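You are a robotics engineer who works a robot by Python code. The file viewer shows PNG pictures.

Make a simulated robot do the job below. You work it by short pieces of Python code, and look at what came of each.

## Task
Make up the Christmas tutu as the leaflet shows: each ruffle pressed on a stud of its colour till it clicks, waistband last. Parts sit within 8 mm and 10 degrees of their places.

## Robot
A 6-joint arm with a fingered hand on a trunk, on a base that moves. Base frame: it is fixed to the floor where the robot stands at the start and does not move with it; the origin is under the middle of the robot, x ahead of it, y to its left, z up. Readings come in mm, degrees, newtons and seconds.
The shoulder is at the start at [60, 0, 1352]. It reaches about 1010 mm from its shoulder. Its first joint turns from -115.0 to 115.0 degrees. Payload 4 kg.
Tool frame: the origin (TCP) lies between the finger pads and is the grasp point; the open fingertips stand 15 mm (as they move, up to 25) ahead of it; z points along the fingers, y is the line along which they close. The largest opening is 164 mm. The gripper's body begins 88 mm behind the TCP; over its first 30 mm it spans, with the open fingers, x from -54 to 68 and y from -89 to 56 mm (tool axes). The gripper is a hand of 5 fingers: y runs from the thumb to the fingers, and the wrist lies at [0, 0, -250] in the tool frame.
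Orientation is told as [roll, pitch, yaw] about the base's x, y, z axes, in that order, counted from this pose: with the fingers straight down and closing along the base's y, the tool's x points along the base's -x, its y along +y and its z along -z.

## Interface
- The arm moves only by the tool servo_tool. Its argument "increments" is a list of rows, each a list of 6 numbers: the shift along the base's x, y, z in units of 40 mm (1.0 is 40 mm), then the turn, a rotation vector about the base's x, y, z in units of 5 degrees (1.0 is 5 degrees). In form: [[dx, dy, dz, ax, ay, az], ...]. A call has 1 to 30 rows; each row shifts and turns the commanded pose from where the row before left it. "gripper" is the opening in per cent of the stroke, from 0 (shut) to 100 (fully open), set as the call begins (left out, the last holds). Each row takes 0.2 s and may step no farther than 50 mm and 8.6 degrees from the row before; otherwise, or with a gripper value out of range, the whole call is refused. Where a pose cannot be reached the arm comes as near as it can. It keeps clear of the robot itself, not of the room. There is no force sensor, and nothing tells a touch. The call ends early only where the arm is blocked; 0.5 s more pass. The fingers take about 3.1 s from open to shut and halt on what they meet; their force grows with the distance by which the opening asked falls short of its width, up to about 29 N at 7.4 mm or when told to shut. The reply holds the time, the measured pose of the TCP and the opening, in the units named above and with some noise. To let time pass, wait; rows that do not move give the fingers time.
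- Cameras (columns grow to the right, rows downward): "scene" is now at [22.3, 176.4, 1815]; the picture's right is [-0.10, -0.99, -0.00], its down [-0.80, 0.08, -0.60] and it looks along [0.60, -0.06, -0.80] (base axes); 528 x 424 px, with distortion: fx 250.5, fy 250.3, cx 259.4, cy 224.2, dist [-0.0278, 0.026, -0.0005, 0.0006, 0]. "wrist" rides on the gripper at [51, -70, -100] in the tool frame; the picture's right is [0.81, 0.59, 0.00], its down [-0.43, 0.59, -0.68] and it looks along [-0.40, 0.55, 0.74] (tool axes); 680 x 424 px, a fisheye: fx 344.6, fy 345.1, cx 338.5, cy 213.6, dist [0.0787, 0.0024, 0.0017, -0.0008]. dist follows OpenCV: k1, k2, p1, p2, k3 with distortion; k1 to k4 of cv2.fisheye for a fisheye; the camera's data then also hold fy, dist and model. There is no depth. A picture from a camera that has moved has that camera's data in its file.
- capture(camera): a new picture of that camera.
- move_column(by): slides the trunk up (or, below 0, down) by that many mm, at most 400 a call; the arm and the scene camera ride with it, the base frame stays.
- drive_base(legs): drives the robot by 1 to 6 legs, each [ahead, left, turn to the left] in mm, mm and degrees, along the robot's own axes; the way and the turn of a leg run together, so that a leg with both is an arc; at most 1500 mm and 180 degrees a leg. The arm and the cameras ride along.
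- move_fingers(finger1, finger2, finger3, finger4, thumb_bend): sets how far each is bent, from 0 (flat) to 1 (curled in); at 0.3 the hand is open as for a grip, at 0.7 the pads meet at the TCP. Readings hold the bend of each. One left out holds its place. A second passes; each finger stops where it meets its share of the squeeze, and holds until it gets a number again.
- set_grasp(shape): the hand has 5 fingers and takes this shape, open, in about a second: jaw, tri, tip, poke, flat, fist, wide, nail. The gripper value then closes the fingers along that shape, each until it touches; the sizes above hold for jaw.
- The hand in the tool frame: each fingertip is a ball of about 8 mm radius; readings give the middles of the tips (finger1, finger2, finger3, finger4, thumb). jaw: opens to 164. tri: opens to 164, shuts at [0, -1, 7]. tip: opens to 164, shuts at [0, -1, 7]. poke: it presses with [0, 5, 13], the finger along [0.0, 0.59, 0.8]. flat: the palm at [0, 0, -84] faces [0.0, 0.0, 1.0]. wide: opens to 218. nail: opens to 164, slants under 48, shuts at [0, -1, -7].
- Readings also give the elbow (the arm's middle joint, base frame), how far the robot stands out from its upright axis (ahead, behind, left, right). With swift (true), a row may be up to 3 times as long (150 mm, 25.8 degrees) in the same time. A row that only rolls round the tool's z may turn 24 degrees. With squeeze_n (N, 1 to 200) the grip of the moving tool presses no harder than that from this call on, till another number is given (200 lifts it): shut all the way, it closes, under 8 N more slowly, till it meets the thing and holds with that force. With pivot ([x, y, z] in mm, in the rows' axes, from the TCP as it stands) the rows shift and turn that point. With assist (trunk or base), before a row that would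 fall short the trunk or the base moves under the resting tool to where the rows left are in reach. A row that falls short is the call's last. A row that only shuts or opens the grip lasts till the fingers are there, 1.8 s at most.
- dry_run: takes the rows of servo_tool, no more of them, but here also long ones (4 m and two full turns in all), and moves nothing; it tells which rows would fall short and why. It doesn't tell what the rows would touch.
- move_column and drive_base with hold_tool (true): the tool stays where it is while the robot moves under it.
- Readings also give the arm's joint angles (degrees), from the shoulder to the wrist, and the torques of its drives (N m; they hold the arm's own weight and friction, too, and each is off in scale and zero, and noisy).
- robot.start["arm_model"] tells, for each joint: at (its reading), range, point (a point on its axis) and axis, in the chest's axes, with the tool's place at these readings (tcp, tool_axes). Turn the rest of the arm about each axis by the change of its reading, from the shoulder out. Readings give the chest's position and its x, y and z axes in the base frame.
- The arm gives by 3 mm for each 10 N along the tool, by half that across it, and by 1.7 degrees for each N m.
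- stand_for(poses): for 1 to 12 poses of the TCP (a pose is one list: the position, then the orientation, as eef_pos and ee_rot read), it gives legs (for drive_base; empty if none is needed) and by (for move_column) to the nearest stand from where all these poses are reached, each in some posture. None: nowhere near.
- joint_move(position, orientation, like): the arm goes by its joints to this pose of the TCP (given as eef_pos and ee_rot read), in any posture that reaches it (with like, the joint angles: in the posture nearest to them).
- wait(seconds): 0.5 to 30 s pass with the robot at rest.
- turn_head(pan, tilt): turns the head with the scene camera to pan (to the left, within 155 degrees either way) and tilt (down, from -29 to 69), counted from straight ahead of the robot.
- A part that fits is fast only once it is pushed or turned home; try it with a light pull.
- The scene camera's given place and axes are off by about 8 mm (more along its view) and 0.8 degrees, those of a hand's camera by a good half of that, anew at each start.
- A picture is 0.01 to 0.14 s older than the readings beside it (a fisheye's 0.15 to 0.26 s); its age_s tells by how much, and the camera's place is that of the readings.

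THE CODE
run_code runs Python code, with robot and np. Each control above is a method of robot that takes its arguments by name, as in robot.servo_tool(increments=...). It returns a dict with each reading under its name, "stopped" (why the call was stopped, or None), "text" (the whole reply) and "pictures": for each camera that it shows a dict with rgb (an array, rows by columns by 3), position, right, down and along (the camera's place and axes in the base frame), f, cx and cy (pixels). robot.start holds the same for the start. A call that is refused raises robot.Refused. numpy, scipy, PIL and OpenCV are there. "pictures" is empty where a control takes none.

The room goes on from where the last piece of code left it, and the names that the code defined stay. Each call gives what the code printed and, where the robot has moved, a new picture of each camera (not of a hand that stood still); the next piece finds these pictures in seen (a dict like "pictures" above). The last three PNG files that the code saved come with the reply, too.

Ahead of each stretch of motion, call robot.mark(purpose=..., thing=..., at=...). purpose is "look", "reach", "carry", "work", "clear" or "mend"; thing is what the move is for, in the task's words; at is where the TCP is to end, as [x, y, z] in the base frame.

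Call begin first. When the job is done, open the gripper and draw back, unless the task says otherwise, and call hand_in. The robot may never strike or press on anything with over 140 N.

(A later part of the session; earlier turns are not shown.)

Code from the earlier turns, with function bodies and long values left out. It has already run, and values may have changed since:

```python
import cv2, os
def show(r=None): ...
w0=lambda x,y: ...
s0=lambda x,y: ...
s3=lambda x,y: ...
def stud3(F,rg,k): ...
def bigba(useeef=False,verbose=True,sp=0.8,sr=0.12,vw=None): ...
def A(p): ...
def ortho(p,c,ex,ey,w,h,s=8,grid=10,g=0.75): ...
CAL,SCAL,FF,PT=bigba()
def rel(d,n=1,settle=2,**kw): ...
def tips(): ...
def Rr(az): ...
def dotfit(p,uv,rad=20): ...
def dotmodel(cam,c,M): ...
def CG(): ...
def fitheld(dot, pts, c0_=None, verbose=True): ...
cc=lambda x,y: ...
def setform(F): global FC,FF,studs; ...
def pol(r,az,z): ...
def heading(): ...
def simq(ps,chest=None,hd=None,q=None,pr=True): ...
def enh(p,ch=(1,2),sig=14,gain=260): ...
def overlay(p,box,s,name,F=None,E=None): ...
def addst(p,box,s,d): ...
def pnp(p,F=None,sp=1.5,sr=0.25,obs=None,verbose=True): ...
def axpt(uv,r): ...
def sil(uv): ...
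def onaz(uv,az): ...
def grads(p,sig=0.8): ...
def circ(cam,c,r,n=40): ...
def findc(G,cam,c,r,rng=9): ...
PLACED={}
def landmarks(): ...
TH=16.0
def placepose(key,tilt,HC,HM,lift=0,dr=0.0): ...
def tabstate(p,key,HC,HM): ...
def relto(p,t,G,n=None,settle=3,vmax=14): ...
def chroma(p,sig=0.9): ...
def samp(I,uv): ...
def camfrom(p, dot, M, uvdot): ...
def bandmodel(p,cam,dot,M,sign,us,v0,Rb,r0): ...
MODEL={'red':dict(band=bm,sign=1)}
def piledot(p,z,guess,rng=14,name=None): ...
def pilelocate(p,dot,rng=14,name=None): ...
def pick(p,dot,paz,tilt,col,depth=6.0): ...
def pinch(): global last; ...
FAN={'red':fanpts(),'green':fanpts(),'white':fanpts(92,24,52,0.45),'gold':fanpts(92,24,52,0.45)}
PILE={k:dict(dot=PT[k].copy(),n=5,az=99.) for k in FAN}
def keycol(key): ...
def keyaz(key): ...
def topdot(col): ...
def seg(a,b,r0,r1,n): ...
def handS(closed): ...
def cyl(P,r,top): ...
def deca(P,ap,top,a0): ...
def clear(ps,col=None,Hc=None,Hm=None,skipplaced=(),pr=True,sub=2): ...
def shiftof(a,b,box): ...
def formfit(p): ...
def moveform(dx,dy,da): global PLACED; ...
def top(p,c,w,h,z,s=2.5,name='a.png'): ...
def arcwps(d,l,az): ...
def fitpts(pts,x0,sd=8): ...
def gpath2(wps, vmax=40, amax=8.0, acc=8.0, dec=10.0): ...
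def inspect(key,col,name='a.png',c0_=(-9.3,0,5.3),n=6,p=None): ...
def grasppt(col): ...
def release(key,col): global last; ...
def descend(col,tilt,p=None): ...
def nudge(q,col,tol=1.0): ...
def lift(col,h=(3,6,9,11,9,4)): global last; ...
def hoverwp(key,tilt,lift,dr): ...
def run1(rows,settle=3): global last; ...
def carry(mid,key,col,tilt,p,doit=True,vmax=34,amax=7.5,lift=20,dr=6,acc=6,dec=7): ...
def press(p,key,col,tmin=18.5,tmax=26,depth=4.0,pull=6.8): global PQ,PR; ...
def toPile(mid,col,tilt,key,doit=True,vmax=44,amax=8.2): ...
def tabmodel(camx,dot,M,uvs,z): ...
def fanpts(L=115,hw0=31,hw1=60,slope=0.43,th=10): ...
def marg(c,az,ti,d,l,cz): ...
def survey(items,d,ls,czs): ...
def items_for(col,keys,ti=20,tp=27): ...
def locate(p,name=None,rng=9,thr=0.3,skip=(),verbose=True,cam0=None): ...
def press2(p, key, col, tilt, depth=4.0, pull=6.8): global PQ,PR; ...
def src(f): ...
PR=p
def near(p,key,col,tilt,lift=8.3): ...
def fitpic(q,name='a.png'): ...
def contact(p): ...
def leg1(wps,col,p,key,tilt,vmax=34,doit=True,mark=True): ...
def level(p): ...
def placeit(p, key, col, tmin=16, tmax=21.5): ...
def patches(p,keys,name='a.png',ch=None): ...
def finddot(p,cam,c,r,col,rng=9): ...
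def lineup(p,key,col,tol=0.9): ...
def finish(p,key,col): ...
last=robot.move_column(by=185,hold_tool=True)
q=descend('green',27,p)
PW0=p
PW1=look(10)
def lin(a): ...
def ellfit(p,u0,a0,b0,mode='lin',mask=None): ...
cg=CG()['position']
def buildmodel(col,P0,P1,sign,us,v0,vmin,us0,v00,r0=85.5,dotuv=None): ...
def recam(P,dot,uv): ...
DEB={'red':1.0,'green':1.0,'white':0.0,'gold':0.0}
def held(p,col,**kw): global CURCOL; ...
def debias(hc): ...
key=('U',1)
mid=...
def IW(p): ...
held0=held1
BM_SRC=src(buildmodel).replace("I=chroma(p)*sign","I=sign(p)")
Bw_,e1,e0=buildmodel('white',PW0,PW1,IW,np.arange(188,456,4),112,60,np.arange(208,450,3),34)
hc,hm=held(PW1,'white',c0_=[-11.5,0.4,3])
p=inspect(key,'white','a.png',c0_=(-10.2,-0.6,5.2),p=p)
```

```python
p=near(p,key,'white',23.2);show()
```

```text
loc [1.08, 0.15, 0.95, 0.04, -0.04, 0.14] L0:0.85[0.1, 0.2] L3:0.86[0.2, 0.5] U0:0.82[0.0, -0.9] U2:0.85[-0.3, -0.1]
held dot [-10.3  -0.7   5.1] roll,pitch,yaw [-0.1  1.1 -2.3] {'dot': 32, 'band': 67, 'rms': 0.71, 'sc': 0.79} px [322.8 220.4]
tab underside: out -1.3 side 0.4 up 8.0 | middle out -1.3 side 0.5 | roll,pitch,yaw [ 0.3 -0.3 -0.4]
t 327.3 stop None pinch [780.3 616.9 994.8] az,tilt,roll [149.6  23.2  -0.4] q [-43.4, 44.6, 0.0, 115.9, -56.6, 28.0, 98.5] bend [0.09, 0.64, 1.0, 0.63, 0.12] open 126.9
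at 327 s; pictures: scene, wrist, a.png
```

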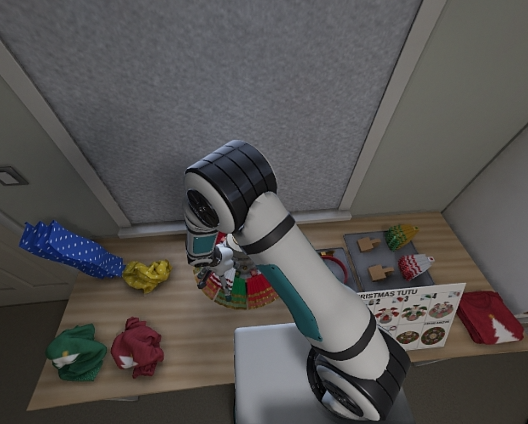

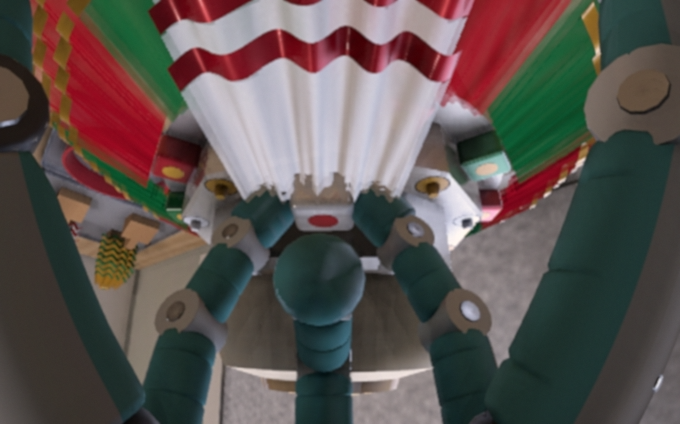

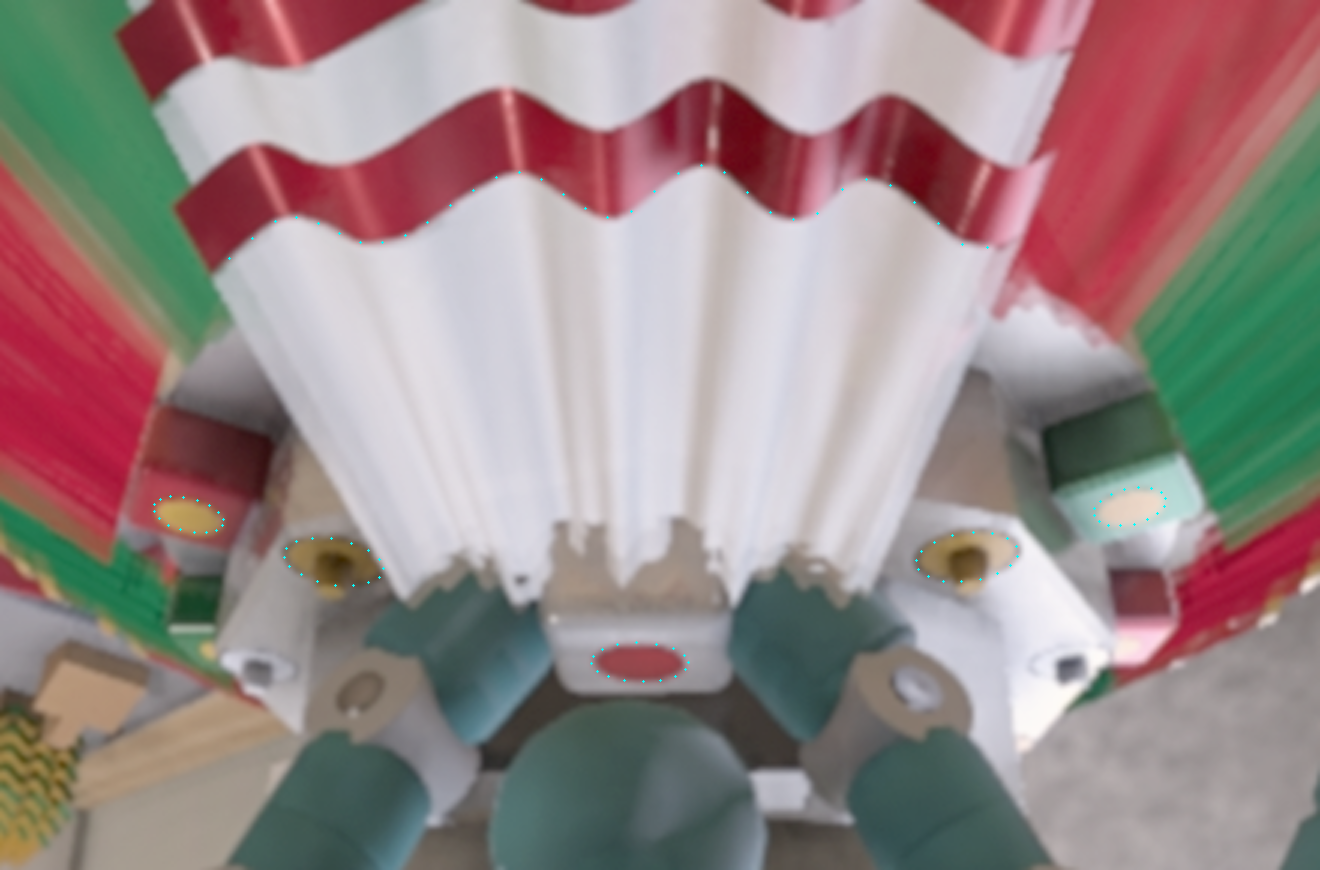

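```python
def probe(p,key,col,aim=-0.8,to=3.0):
    e=(p['b']+p['m'])/2-[aim,0,0];d=-Rr(keyaz(key))@[e[0],e[1],0];dz=-p['b'][2]-to
    robot.mark(purpose='work',thing=f'{col} ruffle',at=[float(v) for v in np.array(last['eef_pos'])+d+[0,0,p['b'][2]]])
    tq=np.array(last['joint torques'])
    run1([[float(v) for v in r] for r in [[d[0]/40,d[1]/40,-0.5/40,0,0,0]]+[[0,0,-(dz-0.5)*z/40,0,0,0] for z in (.55,.45)]])
    q=inspect(key,col,'a.png',c0_=p['hx'][:3]);print('hand sank %.1f of %.1f; tab moved in the pinch'%(p['tg'][2]-q['tg'][2],dz),q['hx']-p['hx'],'dtorque',np.array(last['joint torques'])-tq)
    return q
p2=probe(p,key,'white',aim=-0.9)
```

```text
loc [0.44, 0.29, 1.35, 0.03, -0.05, 0.08] L0:0.85[0.3, 0.2] L3:0.85[0.0, 0.8] U0:0.82[-0.2, -0.7] U2:0.86[-0.0, -0.2]
held dot [-10.2  -0.7   5.1] roll,pitch,yaw [-0.1  1.  -2.3] {'dot': 32, 'band': 67, 'rms': 0.71, 'sc': 0.78} px [322.8 220.4]
tab underside: out -1.4 side -0.2 up 3.7 | middle out -1.3 side -0.1 | roll,pitch,yaw [ 0.3 -0.3 -0.5]
hand sank 4.2 of 5.0; tab moved in the pinch [ 0. -0. -0.  0. -0.  0.] dtorque [-0.2 -0.3 -0.5  0.8 -0.   0.1 -0.1]
at 329 s; pictures: scene, wrist, a.png
```

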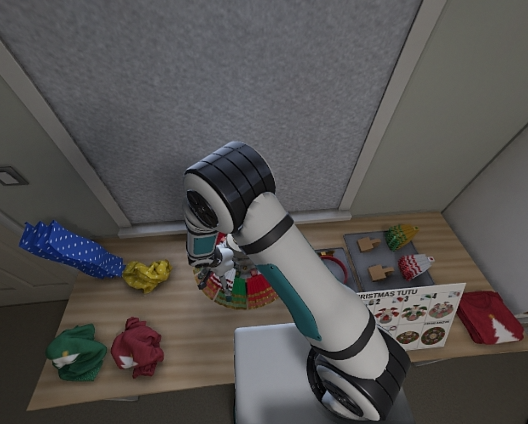

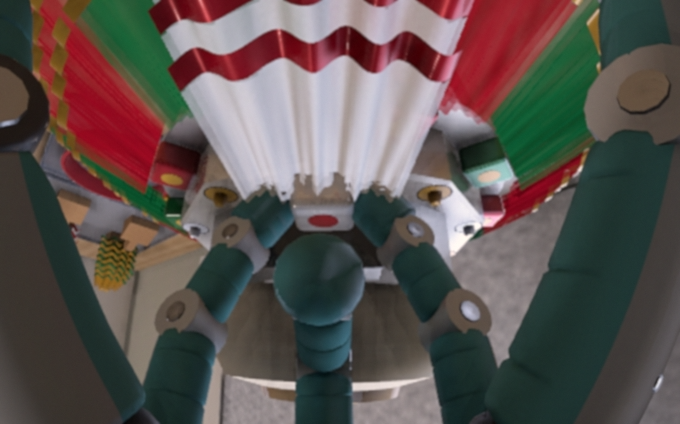

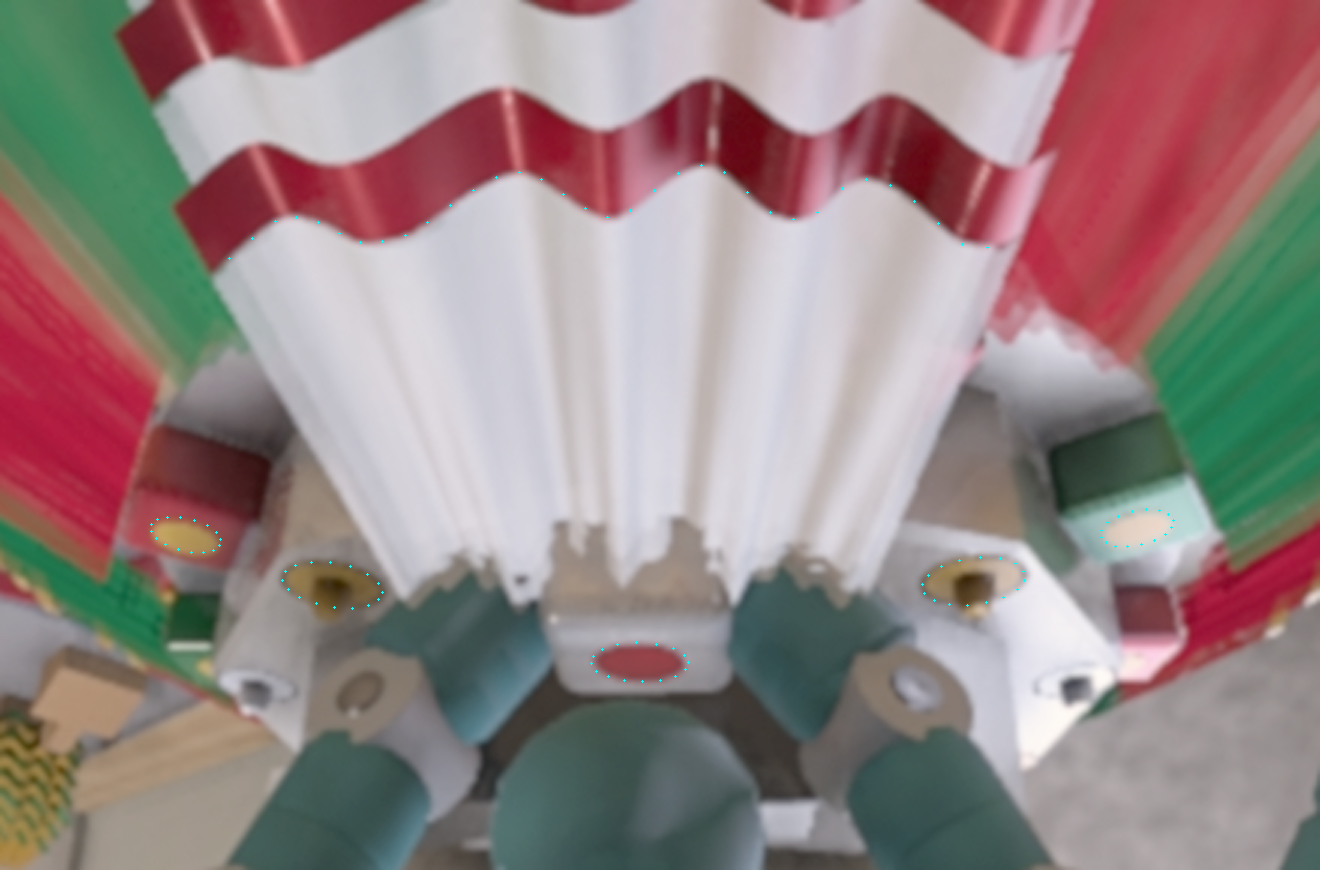

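```python
p=p2;p['b']=p['b']+[0.7,0,0];p['m']=p['m']+[0.7,0,0]
ok=press2(p,key,'white',23);print(ok);show()
```

```text
loc [0.41, 0.49, 1.17, 0.04, -0.03, -0.02] L0:0.85[0.0, 0.6] L3:0.85[0.2, 1.7] U0:0.80[0.1, -0.5] U2:0.75[-0.8, -0.2]
held dot [-12.5  -1.    5.1] roll,pitch,yaw [-0.   2.4 -2.9] {'dot': 32, 'band': 67, 'rms': 0.61, 'sc': 0.73} px [322.1 224.6]
tab underside: out -2.0 side -0.1 up -0.8 | middle out -2.1 side -0.0 | roll,pitch,yaw [ 0.5  0.8 -1. ]
pressed: hand sank 5.6 of 7.7 dtorque [-0.3  3.1  0.1  0.5  0.3 -0.9  0.1]
loc [0.52, 1.15, 1.49, 0.02, -0.04, 0.04] L0:0.85[0.3, 0.3] L3:0.84[-0.0, 0.7] U0:0.81[-0.2, -0.6] U2:0.76[-0.0, -0.3]
held dot [-10.8  -0.7   6.5] roll,pitch,yaw [-0.   2.3 -2.8] {'dot': 32, 'band': 67, 'rms': 0.61, 'sc': 0.78} px [322.8 219.1]
tab underside: out -2.0 side -0.3 up -1.0 | middle out -2.1 side -0.2 | roll,pitch,yaw [ 0.4  1.1 -1. ]
pulled 6.8: hand rose 1.9, tab rose -0.2 dtorque [-0.1 -2.4 -0.1 -1.2  0.   0.   0.2]
True
t 331.4 stop None pinch [779.9 615.1 986.9] az,tilt,roll [149.6  23.2  -0.4] q [-43.4, 45.8, 0.0, 115.6, -57.8, 27.5, 99.9] bend [0.09, 0.64, 1.0, 0.62, 0.12] open 126.9
at 331 s; pictures: scene, wrist, b.png
```

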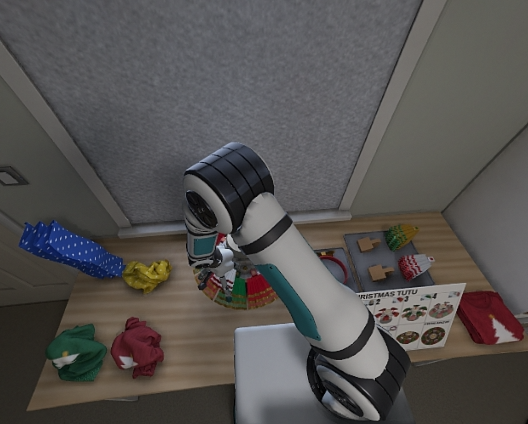

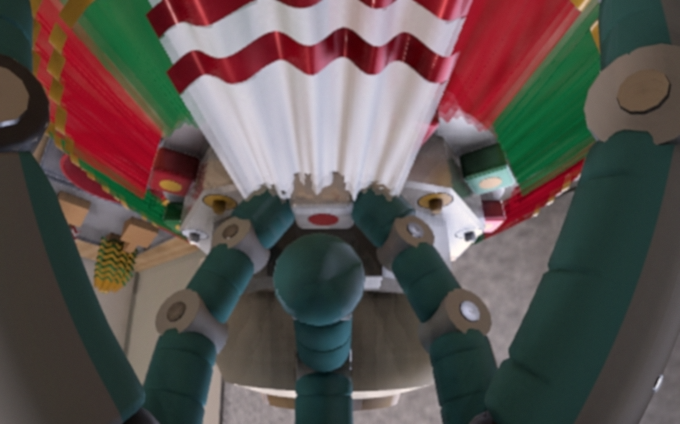

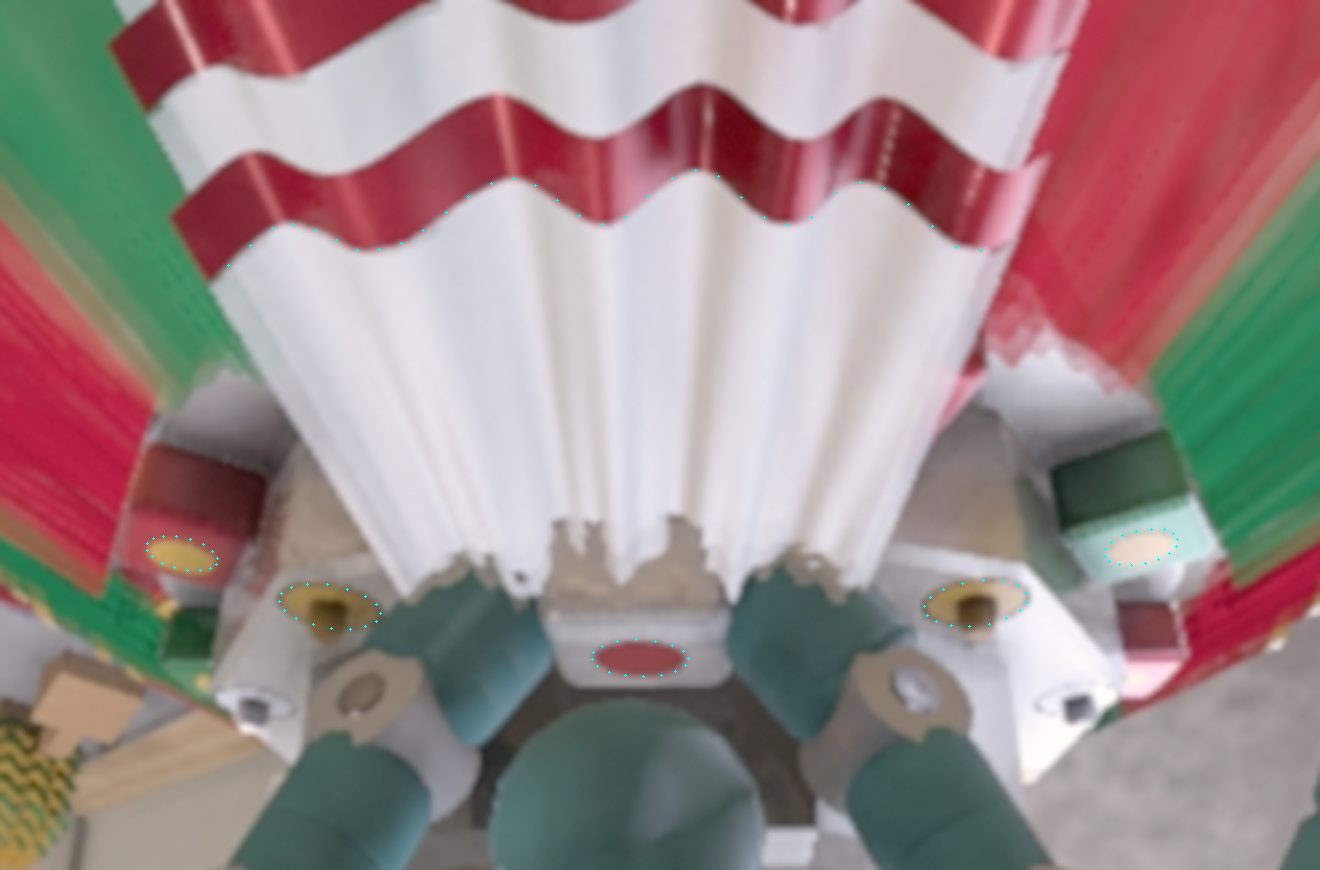

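```python
DEB['white']=1.7;MODEL['white']['band']=MODEL['white']['band']@PR['M'].T
_=inspect(key,'white',None,c0_=PR['hx'][:3],p=PR)
mid=[(pol(108,162,1048),149,22),((792,430,1055),135,21),((868,150,1030),118,22),((895,-130,968),103,26)]
PLACED[key]=stud3(FF,*key)+[0,0,TH-0.5]
toPile(mid,'white',27,key,doit=False,vmax=46)
release(key,'white')
ps=toPile(mid,'white',27,key,vmax=46)
q=descend('white',27);fitpic(q);show()
```

```text
loc [0.52, 1.15, 1.49, 0.02, -0.04, 0.04] L0:0.85[0.3, 0.3] L3:0.84[-0.0, 0.7] U0:0.81[-0.2, -0.6] U2:0.76[-0.0, -0.3]
held dot [-10.8  -0.7   6.5] roll,pitch,yaw [-0.5  1.3 -1.8] {'dot': 32, 'band': 67, 'rms': 0.69, 'sc': 0.76} px [322.9 219. ]
tab underside: out -0.7 side -0.1 up -0.4 | middle out -0.7 side -0.1 | roll,pitch,yaw [0.  0.1 0. ]
rows 24 min [-44.3  28.1  69.2 -72.8  17.5  42.9] max [ 50.5  72.4 135.1 -45.9  29.2  99.9] end [ 50.5  72.4  69.2 -45.9  23.3  42.9] margin 11.9 maxstep [6.9 5.6 7.7 4.7 1.6 5.8]
clear: hand/placed 27@0.5 hand/piles 21@24.0 hand/form 1@5.0 of 24
Traceback (most recent call last):
  File "code143", line 5, in <module>
    toPile(mid,'white',27,key,doit=False,vmax=46)
    ~~~~~~^^^^^^^^^^^^^^^^^^^^^^^^^^^^^^^^^^^^^^^
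  File "code67", line 6, in toPile
    assert Q is not None and min(margin(x) for x in Q)>0.5 and min(v[3:].min() for v in cl.values())>2 and len(ps)<=30
           ^^^^^^^^^^^^^^^^^^^^^^^^^^^^^^^^^^^^^^^^^^^^^^^^^^^^^^^^^^^^^^^^^^^^^^^^^^^^^^^^^^^^^^^^^^^^^^^^^^^^^^^^^^^
AssertionError
at 331 s; pictures: none, as the robot has not moved
```

```python
mid=[(pol(122,162,1052),149,22),((772,440,1058),135,21),((862,150,1030),118,22),((895,-130,968),103,26)]
ps=toPile(mid,'white',27,key,doit=False,vmax=46);cl=clear(ps,skipplaced=[key],pr=False);print(cl['hand/form'][:16].round(0))
assert cl['hand/form'][5:].min()>9
release(key,'white')
ps=toPile(mid,'white',27,key,vmax=46)
q=descend('white',27);fitpic(q);show()
```

```text
rows 24 min [-45.2  26.5  69.2 -75.1  17.2  42.9] max [ 50.5  72.4 137.5 -45.9  29.5  99.9] end [ 50.5  72.4  69.2 -45.9  23.3  42.9] margin 9.5 maxstep [7.3 5.2 7.8 4.5 1.7 5.9]
clear: hand/placed 27@0.5 hand/piles 21@24.0 hand/form 6@0.5 of 24
[ 6.  6.  6.  8. 23. 36. 31. 28. 19. 15. 17. 23. 33. 38. 33. 31.]
rows 24 min [-45.3  26.9  68.8 -75.   17.3  42.9] max [ 50.4  72.7 137.2 -45.8  29.5  99.8] end [ 50.4  72.7  68.8 -45.8  23.5  42.9] margin 9.8 maxstep [7.3 5.2 7.8 4.5 1.7 5.8]
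clear: hand/placed 28@0.5 hand/piles 21@24.0 hand/form 7@0.5 of 24
t 338.8 stop None pinch [ 897.  -222.6  925.5] az,tilt,roll [98.8 27.1  0.3] q [50.2, 71.6, 0.0, 70.6, -47.1, 22.8, 44.8] bend [0.09, 0.6, 1.0, 0.6, 0.12] open 126.9
pile dot score 0.89 px [324.4 157.5] shift [-1.3 -1.2  1.7]
held dot [-13.2  -0.1   2.6] roll,pitch,yaw [0.  4.1 0.1] {'dot': 32, 'band': 67, 'rms': 0.75, 'sc': 0.55} px [324.2 230.2]
pinch point on the tab: out 2.8 side 0.5 down 7.2
t 340.1 stop None pinch [ 895.6 -219.1  894.9] az,tilt,roll [98.8 27.1  0.3] q [50.1, 75.6, 0.0, 67.8, -49.3, 22.0, 47.2] bend [0.09, 0.6, 1.0, 0.6, 0.12] open 126.9
at 340 s; pictures: scene, wrist, a.png
```

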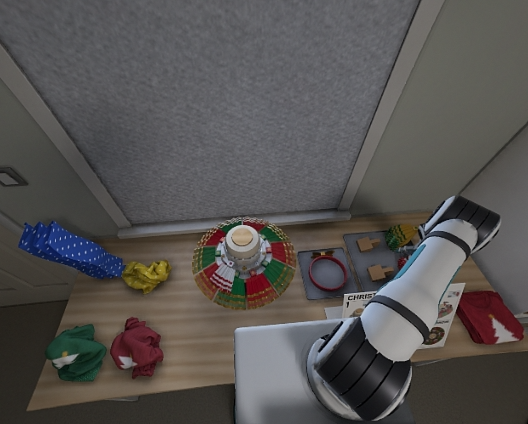

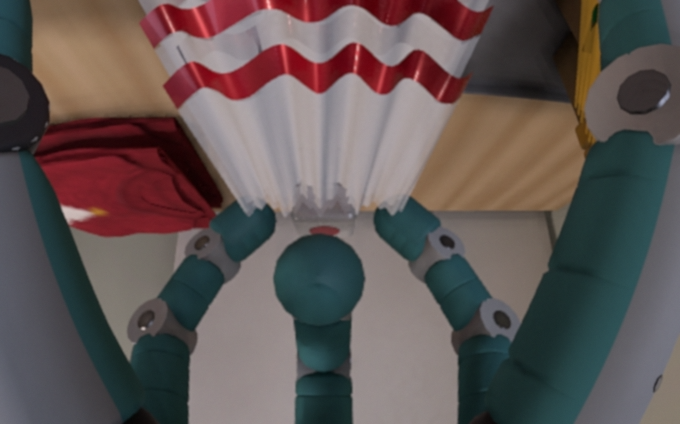

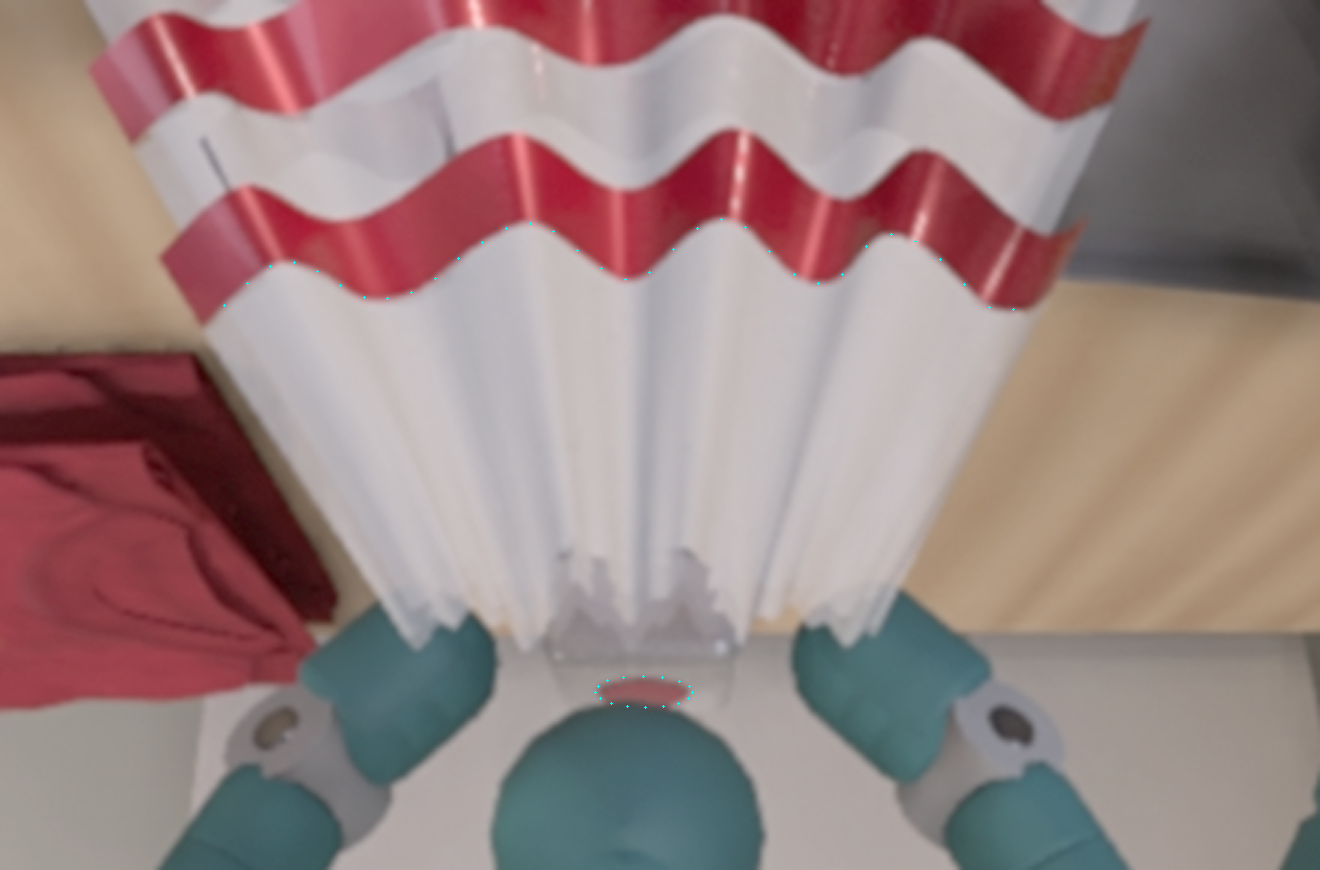

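```python
GDN=5.0
nudge(q,'white')
p=lift('white');contact(p);fitpic(p);show()
key=('U',9)
mid=[((897,-120,1010),97,25),((890,160,1092),90,20),((876,450,1118),83,16),(pol(62,80,1112),79.4,16),(pol(106,79.4,1062),79.4,20.5)]
carry(mid,key,'white',23,p,doit=False,lift=17,dr=4.5,vmax=42,acc=7,dec=8)
```

```text
pinch [[-4.8, 17.2, 10.6], [-5.3, -19.0, 11.1]] [0.09, 0.63, 1.0, 0.63, 0.12]
held dot [-10.6  -0.3   6.8] roll,pitch,yaw [ 0.1  1.3 -0.6] {'dot': 32, 'band': 67, 'rms': 0.64, 'sc': 0.72} px [324.  218.2]
fingertip middles on the tab: out 3.5 side 0.3 down 6.4; level at tilt 23.3
t 344.2 stop None pinch [ 894.4 -219.7  938.9] az,tilt,roll [99.  27.  -0.2] q [50.0, 69.5, 0.0, 72.4, -46.7, 23.5, 44.3] bend [0.09, 0.63, 1.0, 0.63, 0.12] open 126.9
rows 30 min [-35.   31.1  66.2 -47.7  23.4  44.8] max [ 49.7  69.3 113.6 -11.7  68.8 115.5] end [-34.6  66.1  66.6 -14.6  66.9 115.5] margin 12.2 maxstep [4.5 7.3 8.3 2.8 3.8 3.5]
clear: hand/placed 34@30.0 hand/form 11@30.0 ruffle/placed 28@30.0 ruffle/piles 37@0.5 ruffle/form 6@30.0 of 30
at 344 s; pictures: scene, wrist, a.png
```

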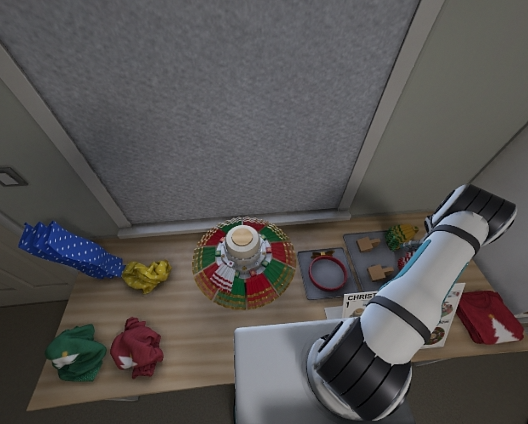

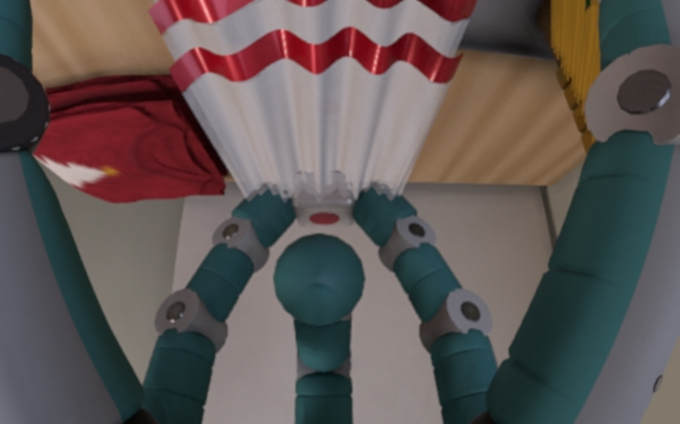

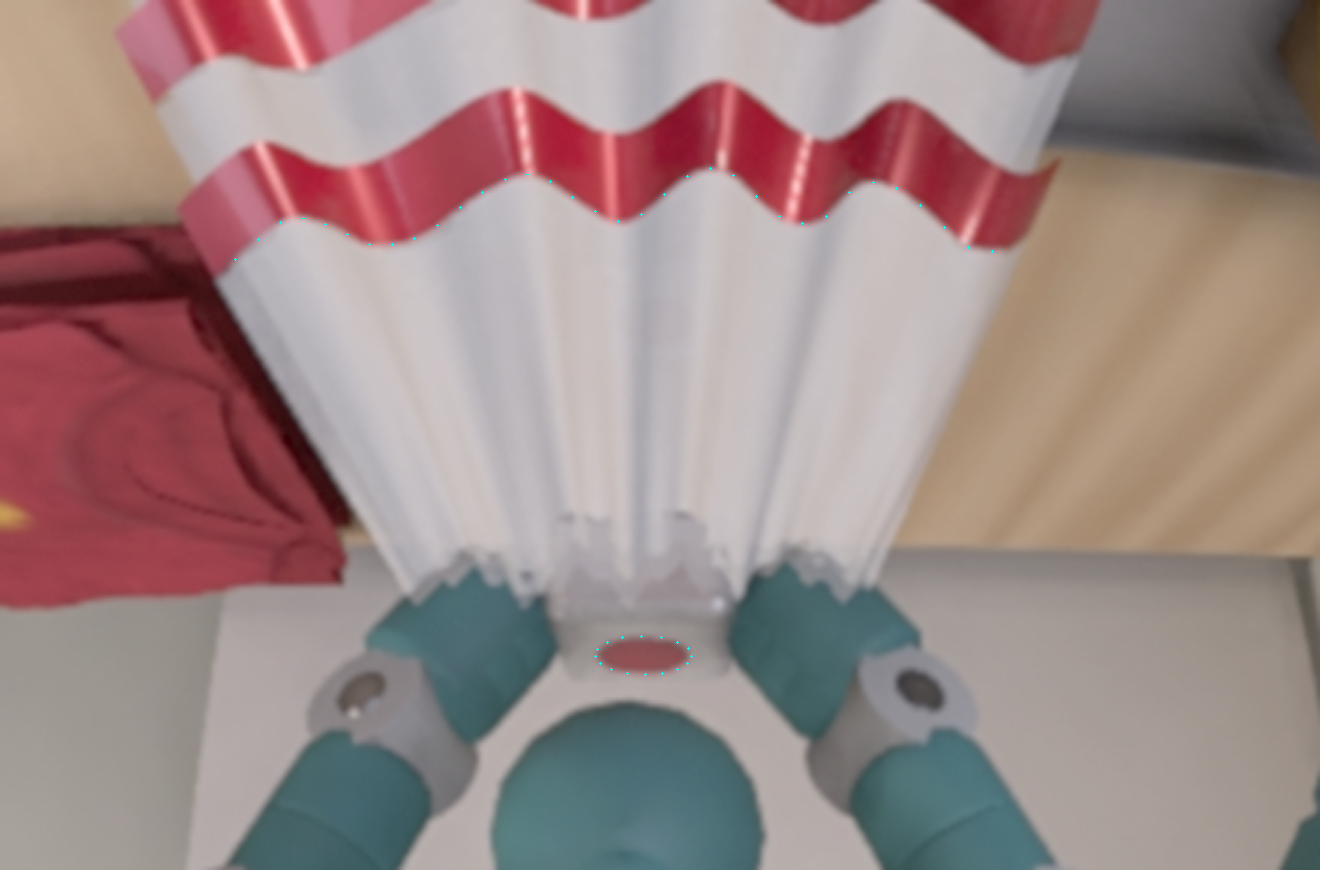

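```python
def prof(mid,key,col,tilt,p,lift=17,dr=4.5,**kw):
    h=hoverwp(key,tilt,lift,dr);h=(h[0],h[1]+360*np.round((mid[-1][1]-h[1])/360),h[2])
    ps=gpath2(mid+[h],amax=7.5,**kw);cl=clear(ps,col,p['hc'],p['hm'],pr=False);m=np.minimum.reduce([v for k,v in cl.items() if 'piles' not in k]);print('least clearance by row',m[1::2][-16:].round(0));return m
m=prof(mid,key,'white',23,p,vmax=42,acc=7,dec=8);assert m[:-7].min()>14
p=carry(mid,key,'white',23,p,lift=17,dr=4.5,vmax=42,acc=7,dec=8)
p=placeit(p,key,'white',tmin=20,tmax=24);show()
```

```text
least clearance by row [145. 110.  76.  47.  25.  20.  19.  25.  35.  36.  29.  29.  23.  14.   9.   6.]
rows 30 min [-35.   31.1  66.2 -47.7  23.4  44.8] max [ 49.7  69.3 113.6 -11.7  68.8 115.5] end [-34.6  66.1  66.6 -14.6  66.9 115.5] margin 12.2 maxstep [4.5 7.3 8.3 2.8 3.8 3.5]
clear: hand/placed 34@30.0 hand/form 11@30.0 ruffle/placed 28@30.0 ruffle/piles 37@0.5 ruffle/form 6@30.0 of 30
t 351.3 stop None pinch [ 875.8  664.  1004.6] az,tilt,roll [79.1 23.3  0. ] q [-34.7, 65.4, 0.0, 67.4, -14.8, 67.0, 116.0] bend [0.09, 0.63, 1.0, 0.63, 0.12] open 126.9
loc [0.15, -0.11, 1.0, 0.04, -0.04, 0.19] L1:0.85[0.2, 0.3] L8:0.88[0.2, 0.0] U1:0.85[-0.3, 0.0] U8:0.84[-0.2, -0.3]
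held dot [-10.4   0.    6.6] roll,pitch,yaw [ 0.2 -0.5 -0.6] {'dot': 32, 'band': 67, 'rms': 0.83, 'sc': 0.84} px [324.6 218.1]
tab underside: out 5.4 side 0.8 up 17.4 | middle out 5.7 side 0.8 | roll,pitch,yaw [ 0.1 -1.8 -0.3]
fingertip middles on the tab: out 3.5 side 0.1 down 6.5; level at tilt 21.5
loc [0.47, -0.06, 0.56, 0.05, -0.02, 0.1] L1:0.84[0.1, 0.3] L8:0.88[0.1, 0.2] U0:0.77[-0.1, -0.2] U1:0.84[-0.0, 0.0] U8:0.83[-0.0, -0.4]
held dot [-10.4   0.    6.5] roll,pitch,yaw [ 0.3 -0.5 -0.6] {'dot': 32, 'band': 67, 'rms': 0.81, 'sc': 0.81} px [324.6 218.1]
tab underside: out -0.7 side 0.5 up 8.2 | middle out -0.7 side 0.5 | roll,pitch,yaw [-0.2 -0.1 -0.3]
t 353.0 stop None pinch [874.5 657.  995. ] az,tilt,roll [79.1 21.5  0.3] q [-34.0, 64.1, 0.0, 71.1, -14.6, 62.8, 115.9] bend [0.09, 0.63, 1.0, 0.63, 0.12] open 126.9
at 353 s; pictures: scene, wrist, a.png
```

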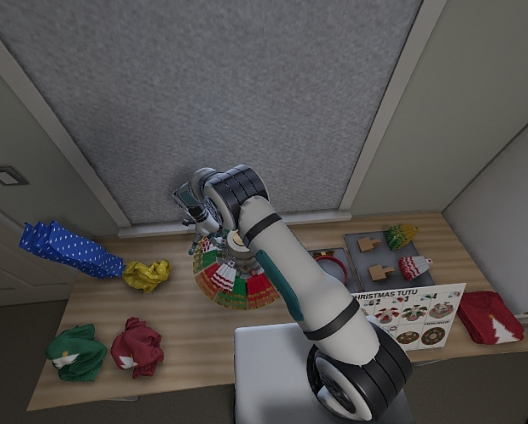

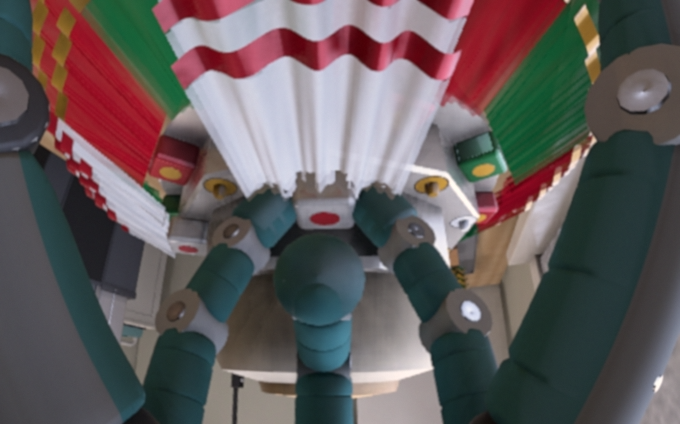

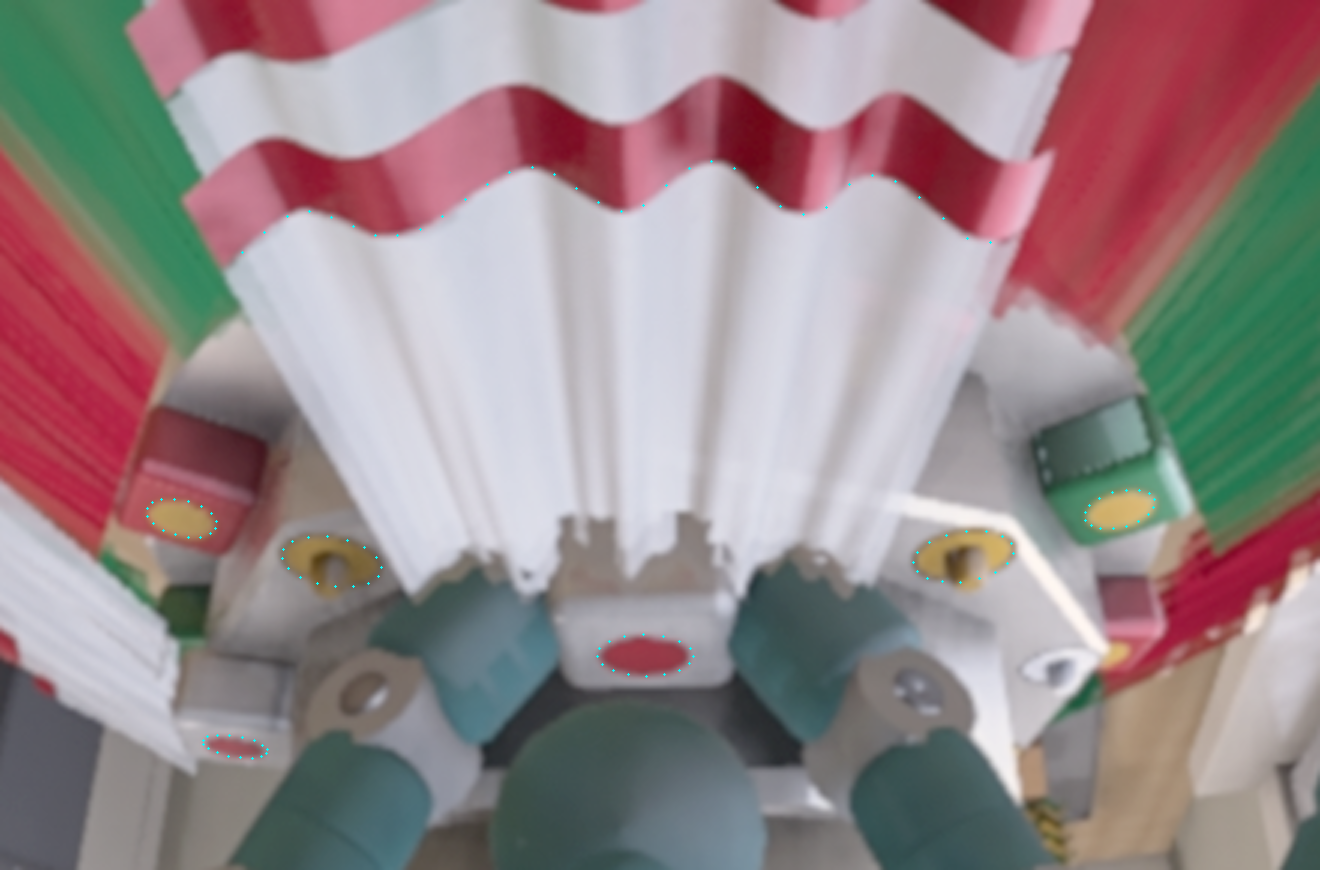

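```python
ok=finish(p,key,'white')
```

```text
loc [1.81, -0.2, 1.64, 0.08, -0.01, 0.14] L1:0.85[1.0, 0.8] L8:0.87[0.2, 0.1] U0:0.69[-0.2, -0.3] U1:0.80[-0.2, 0.1] U8:0.84[-0.1, -0.4]
held dot [-9.9 -0.3  5. ] roll,pitch,yaw [ 0.1 -0.2  0.3] {'dot': 32, 'band': 67, 'rms': 0.74, 'sc': 0.8} px [323.8 220. ]
tab underside: out -1.0 side 0.3 up -0.5 | middle out -1.0 side 0.3 | roll,pitch,yaw [-0.3  0.3  0.7]
pressed: hand sank 9.9 of 12.2 dtorque [ 0.9  4.2  0.4  0.4 -0.  -0.5  0.1]
loc [1.05, -0.57, 0.88, 0.12, -0.0, 0.09] L1:0.84[0.5, 0.5] L8:0.87[0.0, 0.2] U0:0.74[-0.2, -0.4] U1:0.83[-0.2, 0.1] U8:0.84[0.0, -0.4]
held dot [-8.2 -0.3  6.8] roll,pitch,yaw [ 0.  -0.   0.3] {'dot': 32, 'band': 67, 'rms': 0.78, 'sc': 0.8} px [323.7 213.7]
tab underside: out -0.4 side 0.2 up -0.3 | middle out -0.5 side 0.2 | roll,pitch,yaw [-0.3  0.5  0.7]
pulled 6.8: hand rose 2.5, tab rose 0.2 dtorque [ 0.3 -2.4  0.3 -1.2 -0.2  0.5  0.1]
CLICKED
t 355.8 stop None pinch [873.5 657.  987.7] az,tilt,roll [79.1 21.5  0.4] q [-34.0, 64.8, 0.0, 70.9, -14.7, 62.2, 116.1] bend [0.09, 0.64, 1.0, 0.63, 0.12] open 126.9
at 356 s; pictures: scene, wrist, b.png
```

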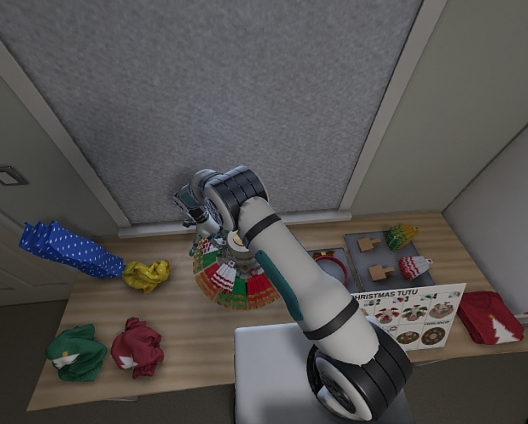

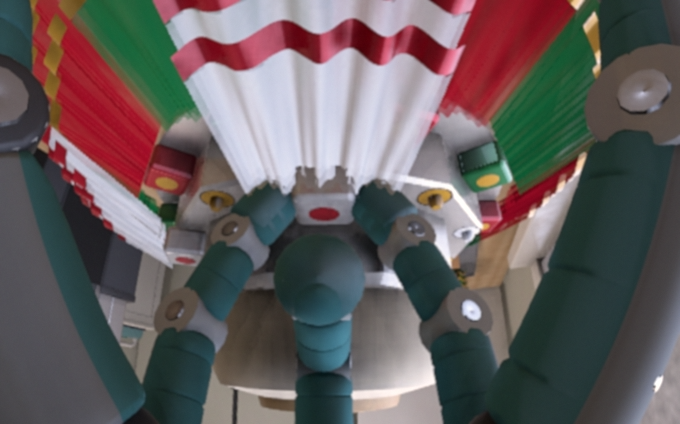

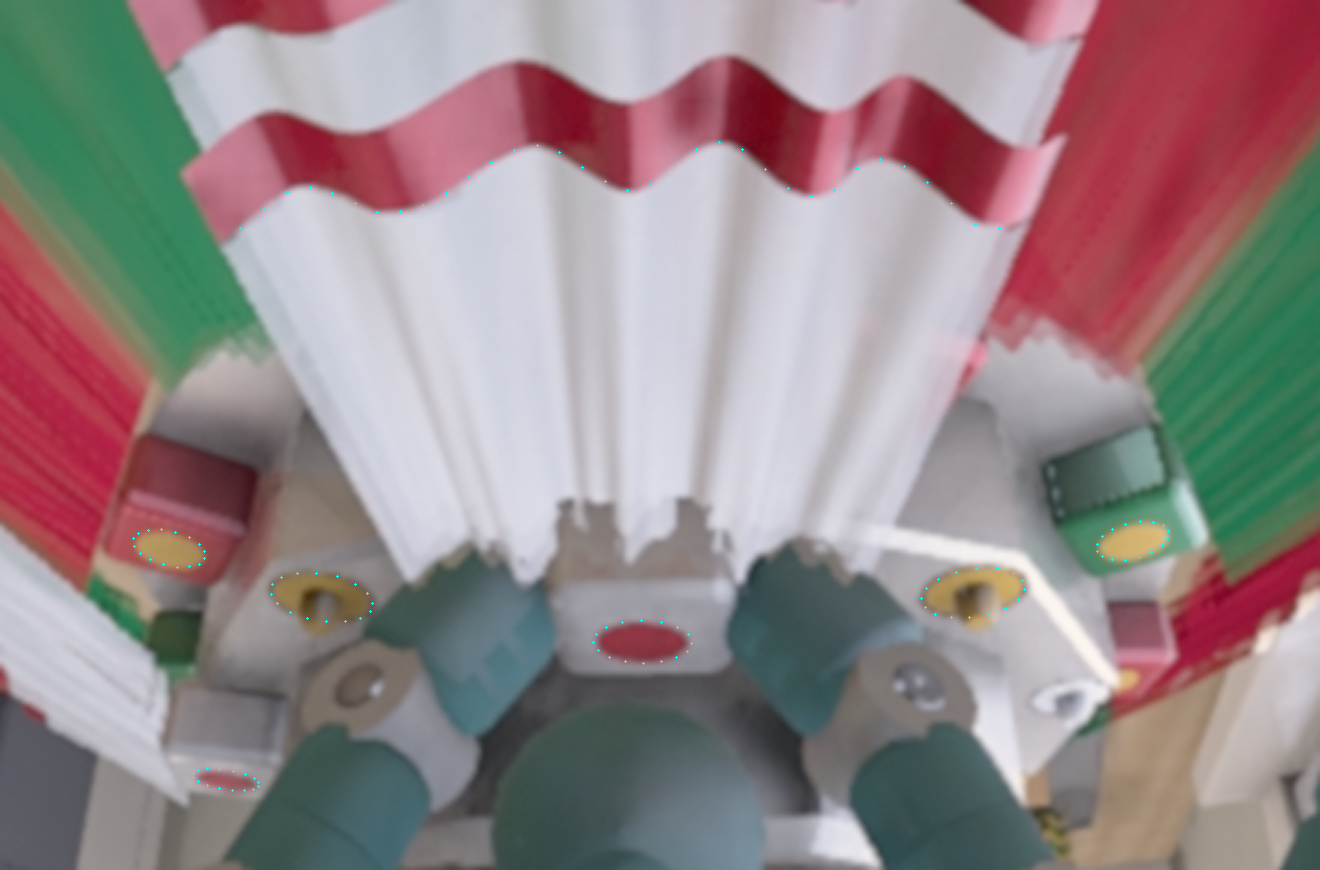

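```python
def back(mid,col,key,vmax=46,amax=8.2,need=9,tilt=27):
    PLACED[key]=stud3(FF,*key)+[0,0,TH-0.5]
    ps=toPile(mid,col,tilt,key,doit=False,vmax=vmax,amax=amax);cl=clear(ps,skipplaced=[key],pr=False);m=np.minimum.reduce([v for k,v in cl.items() if 'piles' not in k]);print(m[:22].round(0))
    assert m[6:].min()>need
    release(key,keycol(key));toPile(mid,col,tilt,key,vmax=vmax,amax=amax)
mid=[(pol(98,79.4,1062),79.4,19),(pol(48,82,1098),80,16),((878,450,1098),84,16),((890,160,1055),91,21),((896,-120,958),97,26)]
back(mid,'white',key,vmax=47)
q=descend('white',27);fitpic(q);show()
```

```text
rows 25 min [-33.8  34.   67.5 -56.5  22.7  43.7] max [ 50.5  74.6 113.4 -12.   65.4 115.5] end [ 50.5  74.6  67.5 -46.6  23.   43.7] margin 15.6 maxstep [5.  8.4 9.1 4.1 4.3 6.8]
clear: hand/placed 28@0.5 hand/piles 21@25.0 hand/form 4@0.5 of 25
[ 4.  4.  4.  6. 21. 26. 20. 27. 28. 28. 28. 28. 28. 28. 24. 21. 21. 26. 26. 37. 54. 74.]
rows 25 min [-33.9  34.1  67.5 -56.5  22.7  43.8] max [ 50.5  74.7 113.3 -11.9  65.5 115.4] end [ 50.5  74.7  67.5 -46.7  23.   43.8] margin 15.5 maxstep [5.  8.5 9.3 4.1 4.2 6.8]
clear: hand/placed 29@0.5 hand/piles 21@25.0 hand/form 4@0.5 of 25
t 363.4 stop None pinch [ 895.9 -223.2  911.8] az,tilt,roll [98.8 26.6 -0.4] q [50.3, 73.7, 0.0, 68.4, -45.9, 23.5, 43.4] bend [0.09, 0.6, 1.0, 0.6, 0.12] open 126.8
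pile dot score 0.89 px [328.8 155.1] shift [-1.1 -1.   1.5]
held dot [-12.6   0.5   4.1] roll,pitch,yaw [0.1 4.  0.2] {'dot': 32, 'band': 67, 'rms': 0.63, 'sc': 0.54} px [325.8 226.5]
pinch point on the tab: out 2.9 side -0.1 down 5.6
t 365.0 stop None pinch [ 894.8 -220.7  880. ] az,tilt,roll [98.9 27.1  0.4] q [50.2, 77.7, 0.0, 66.1, -49.8, 21.7, 47.9] bend [0.09, 0.6, 1.0, 0.6, 0.12] open 126.8
at 365 s; pictures: scene, wrist, a.png
```

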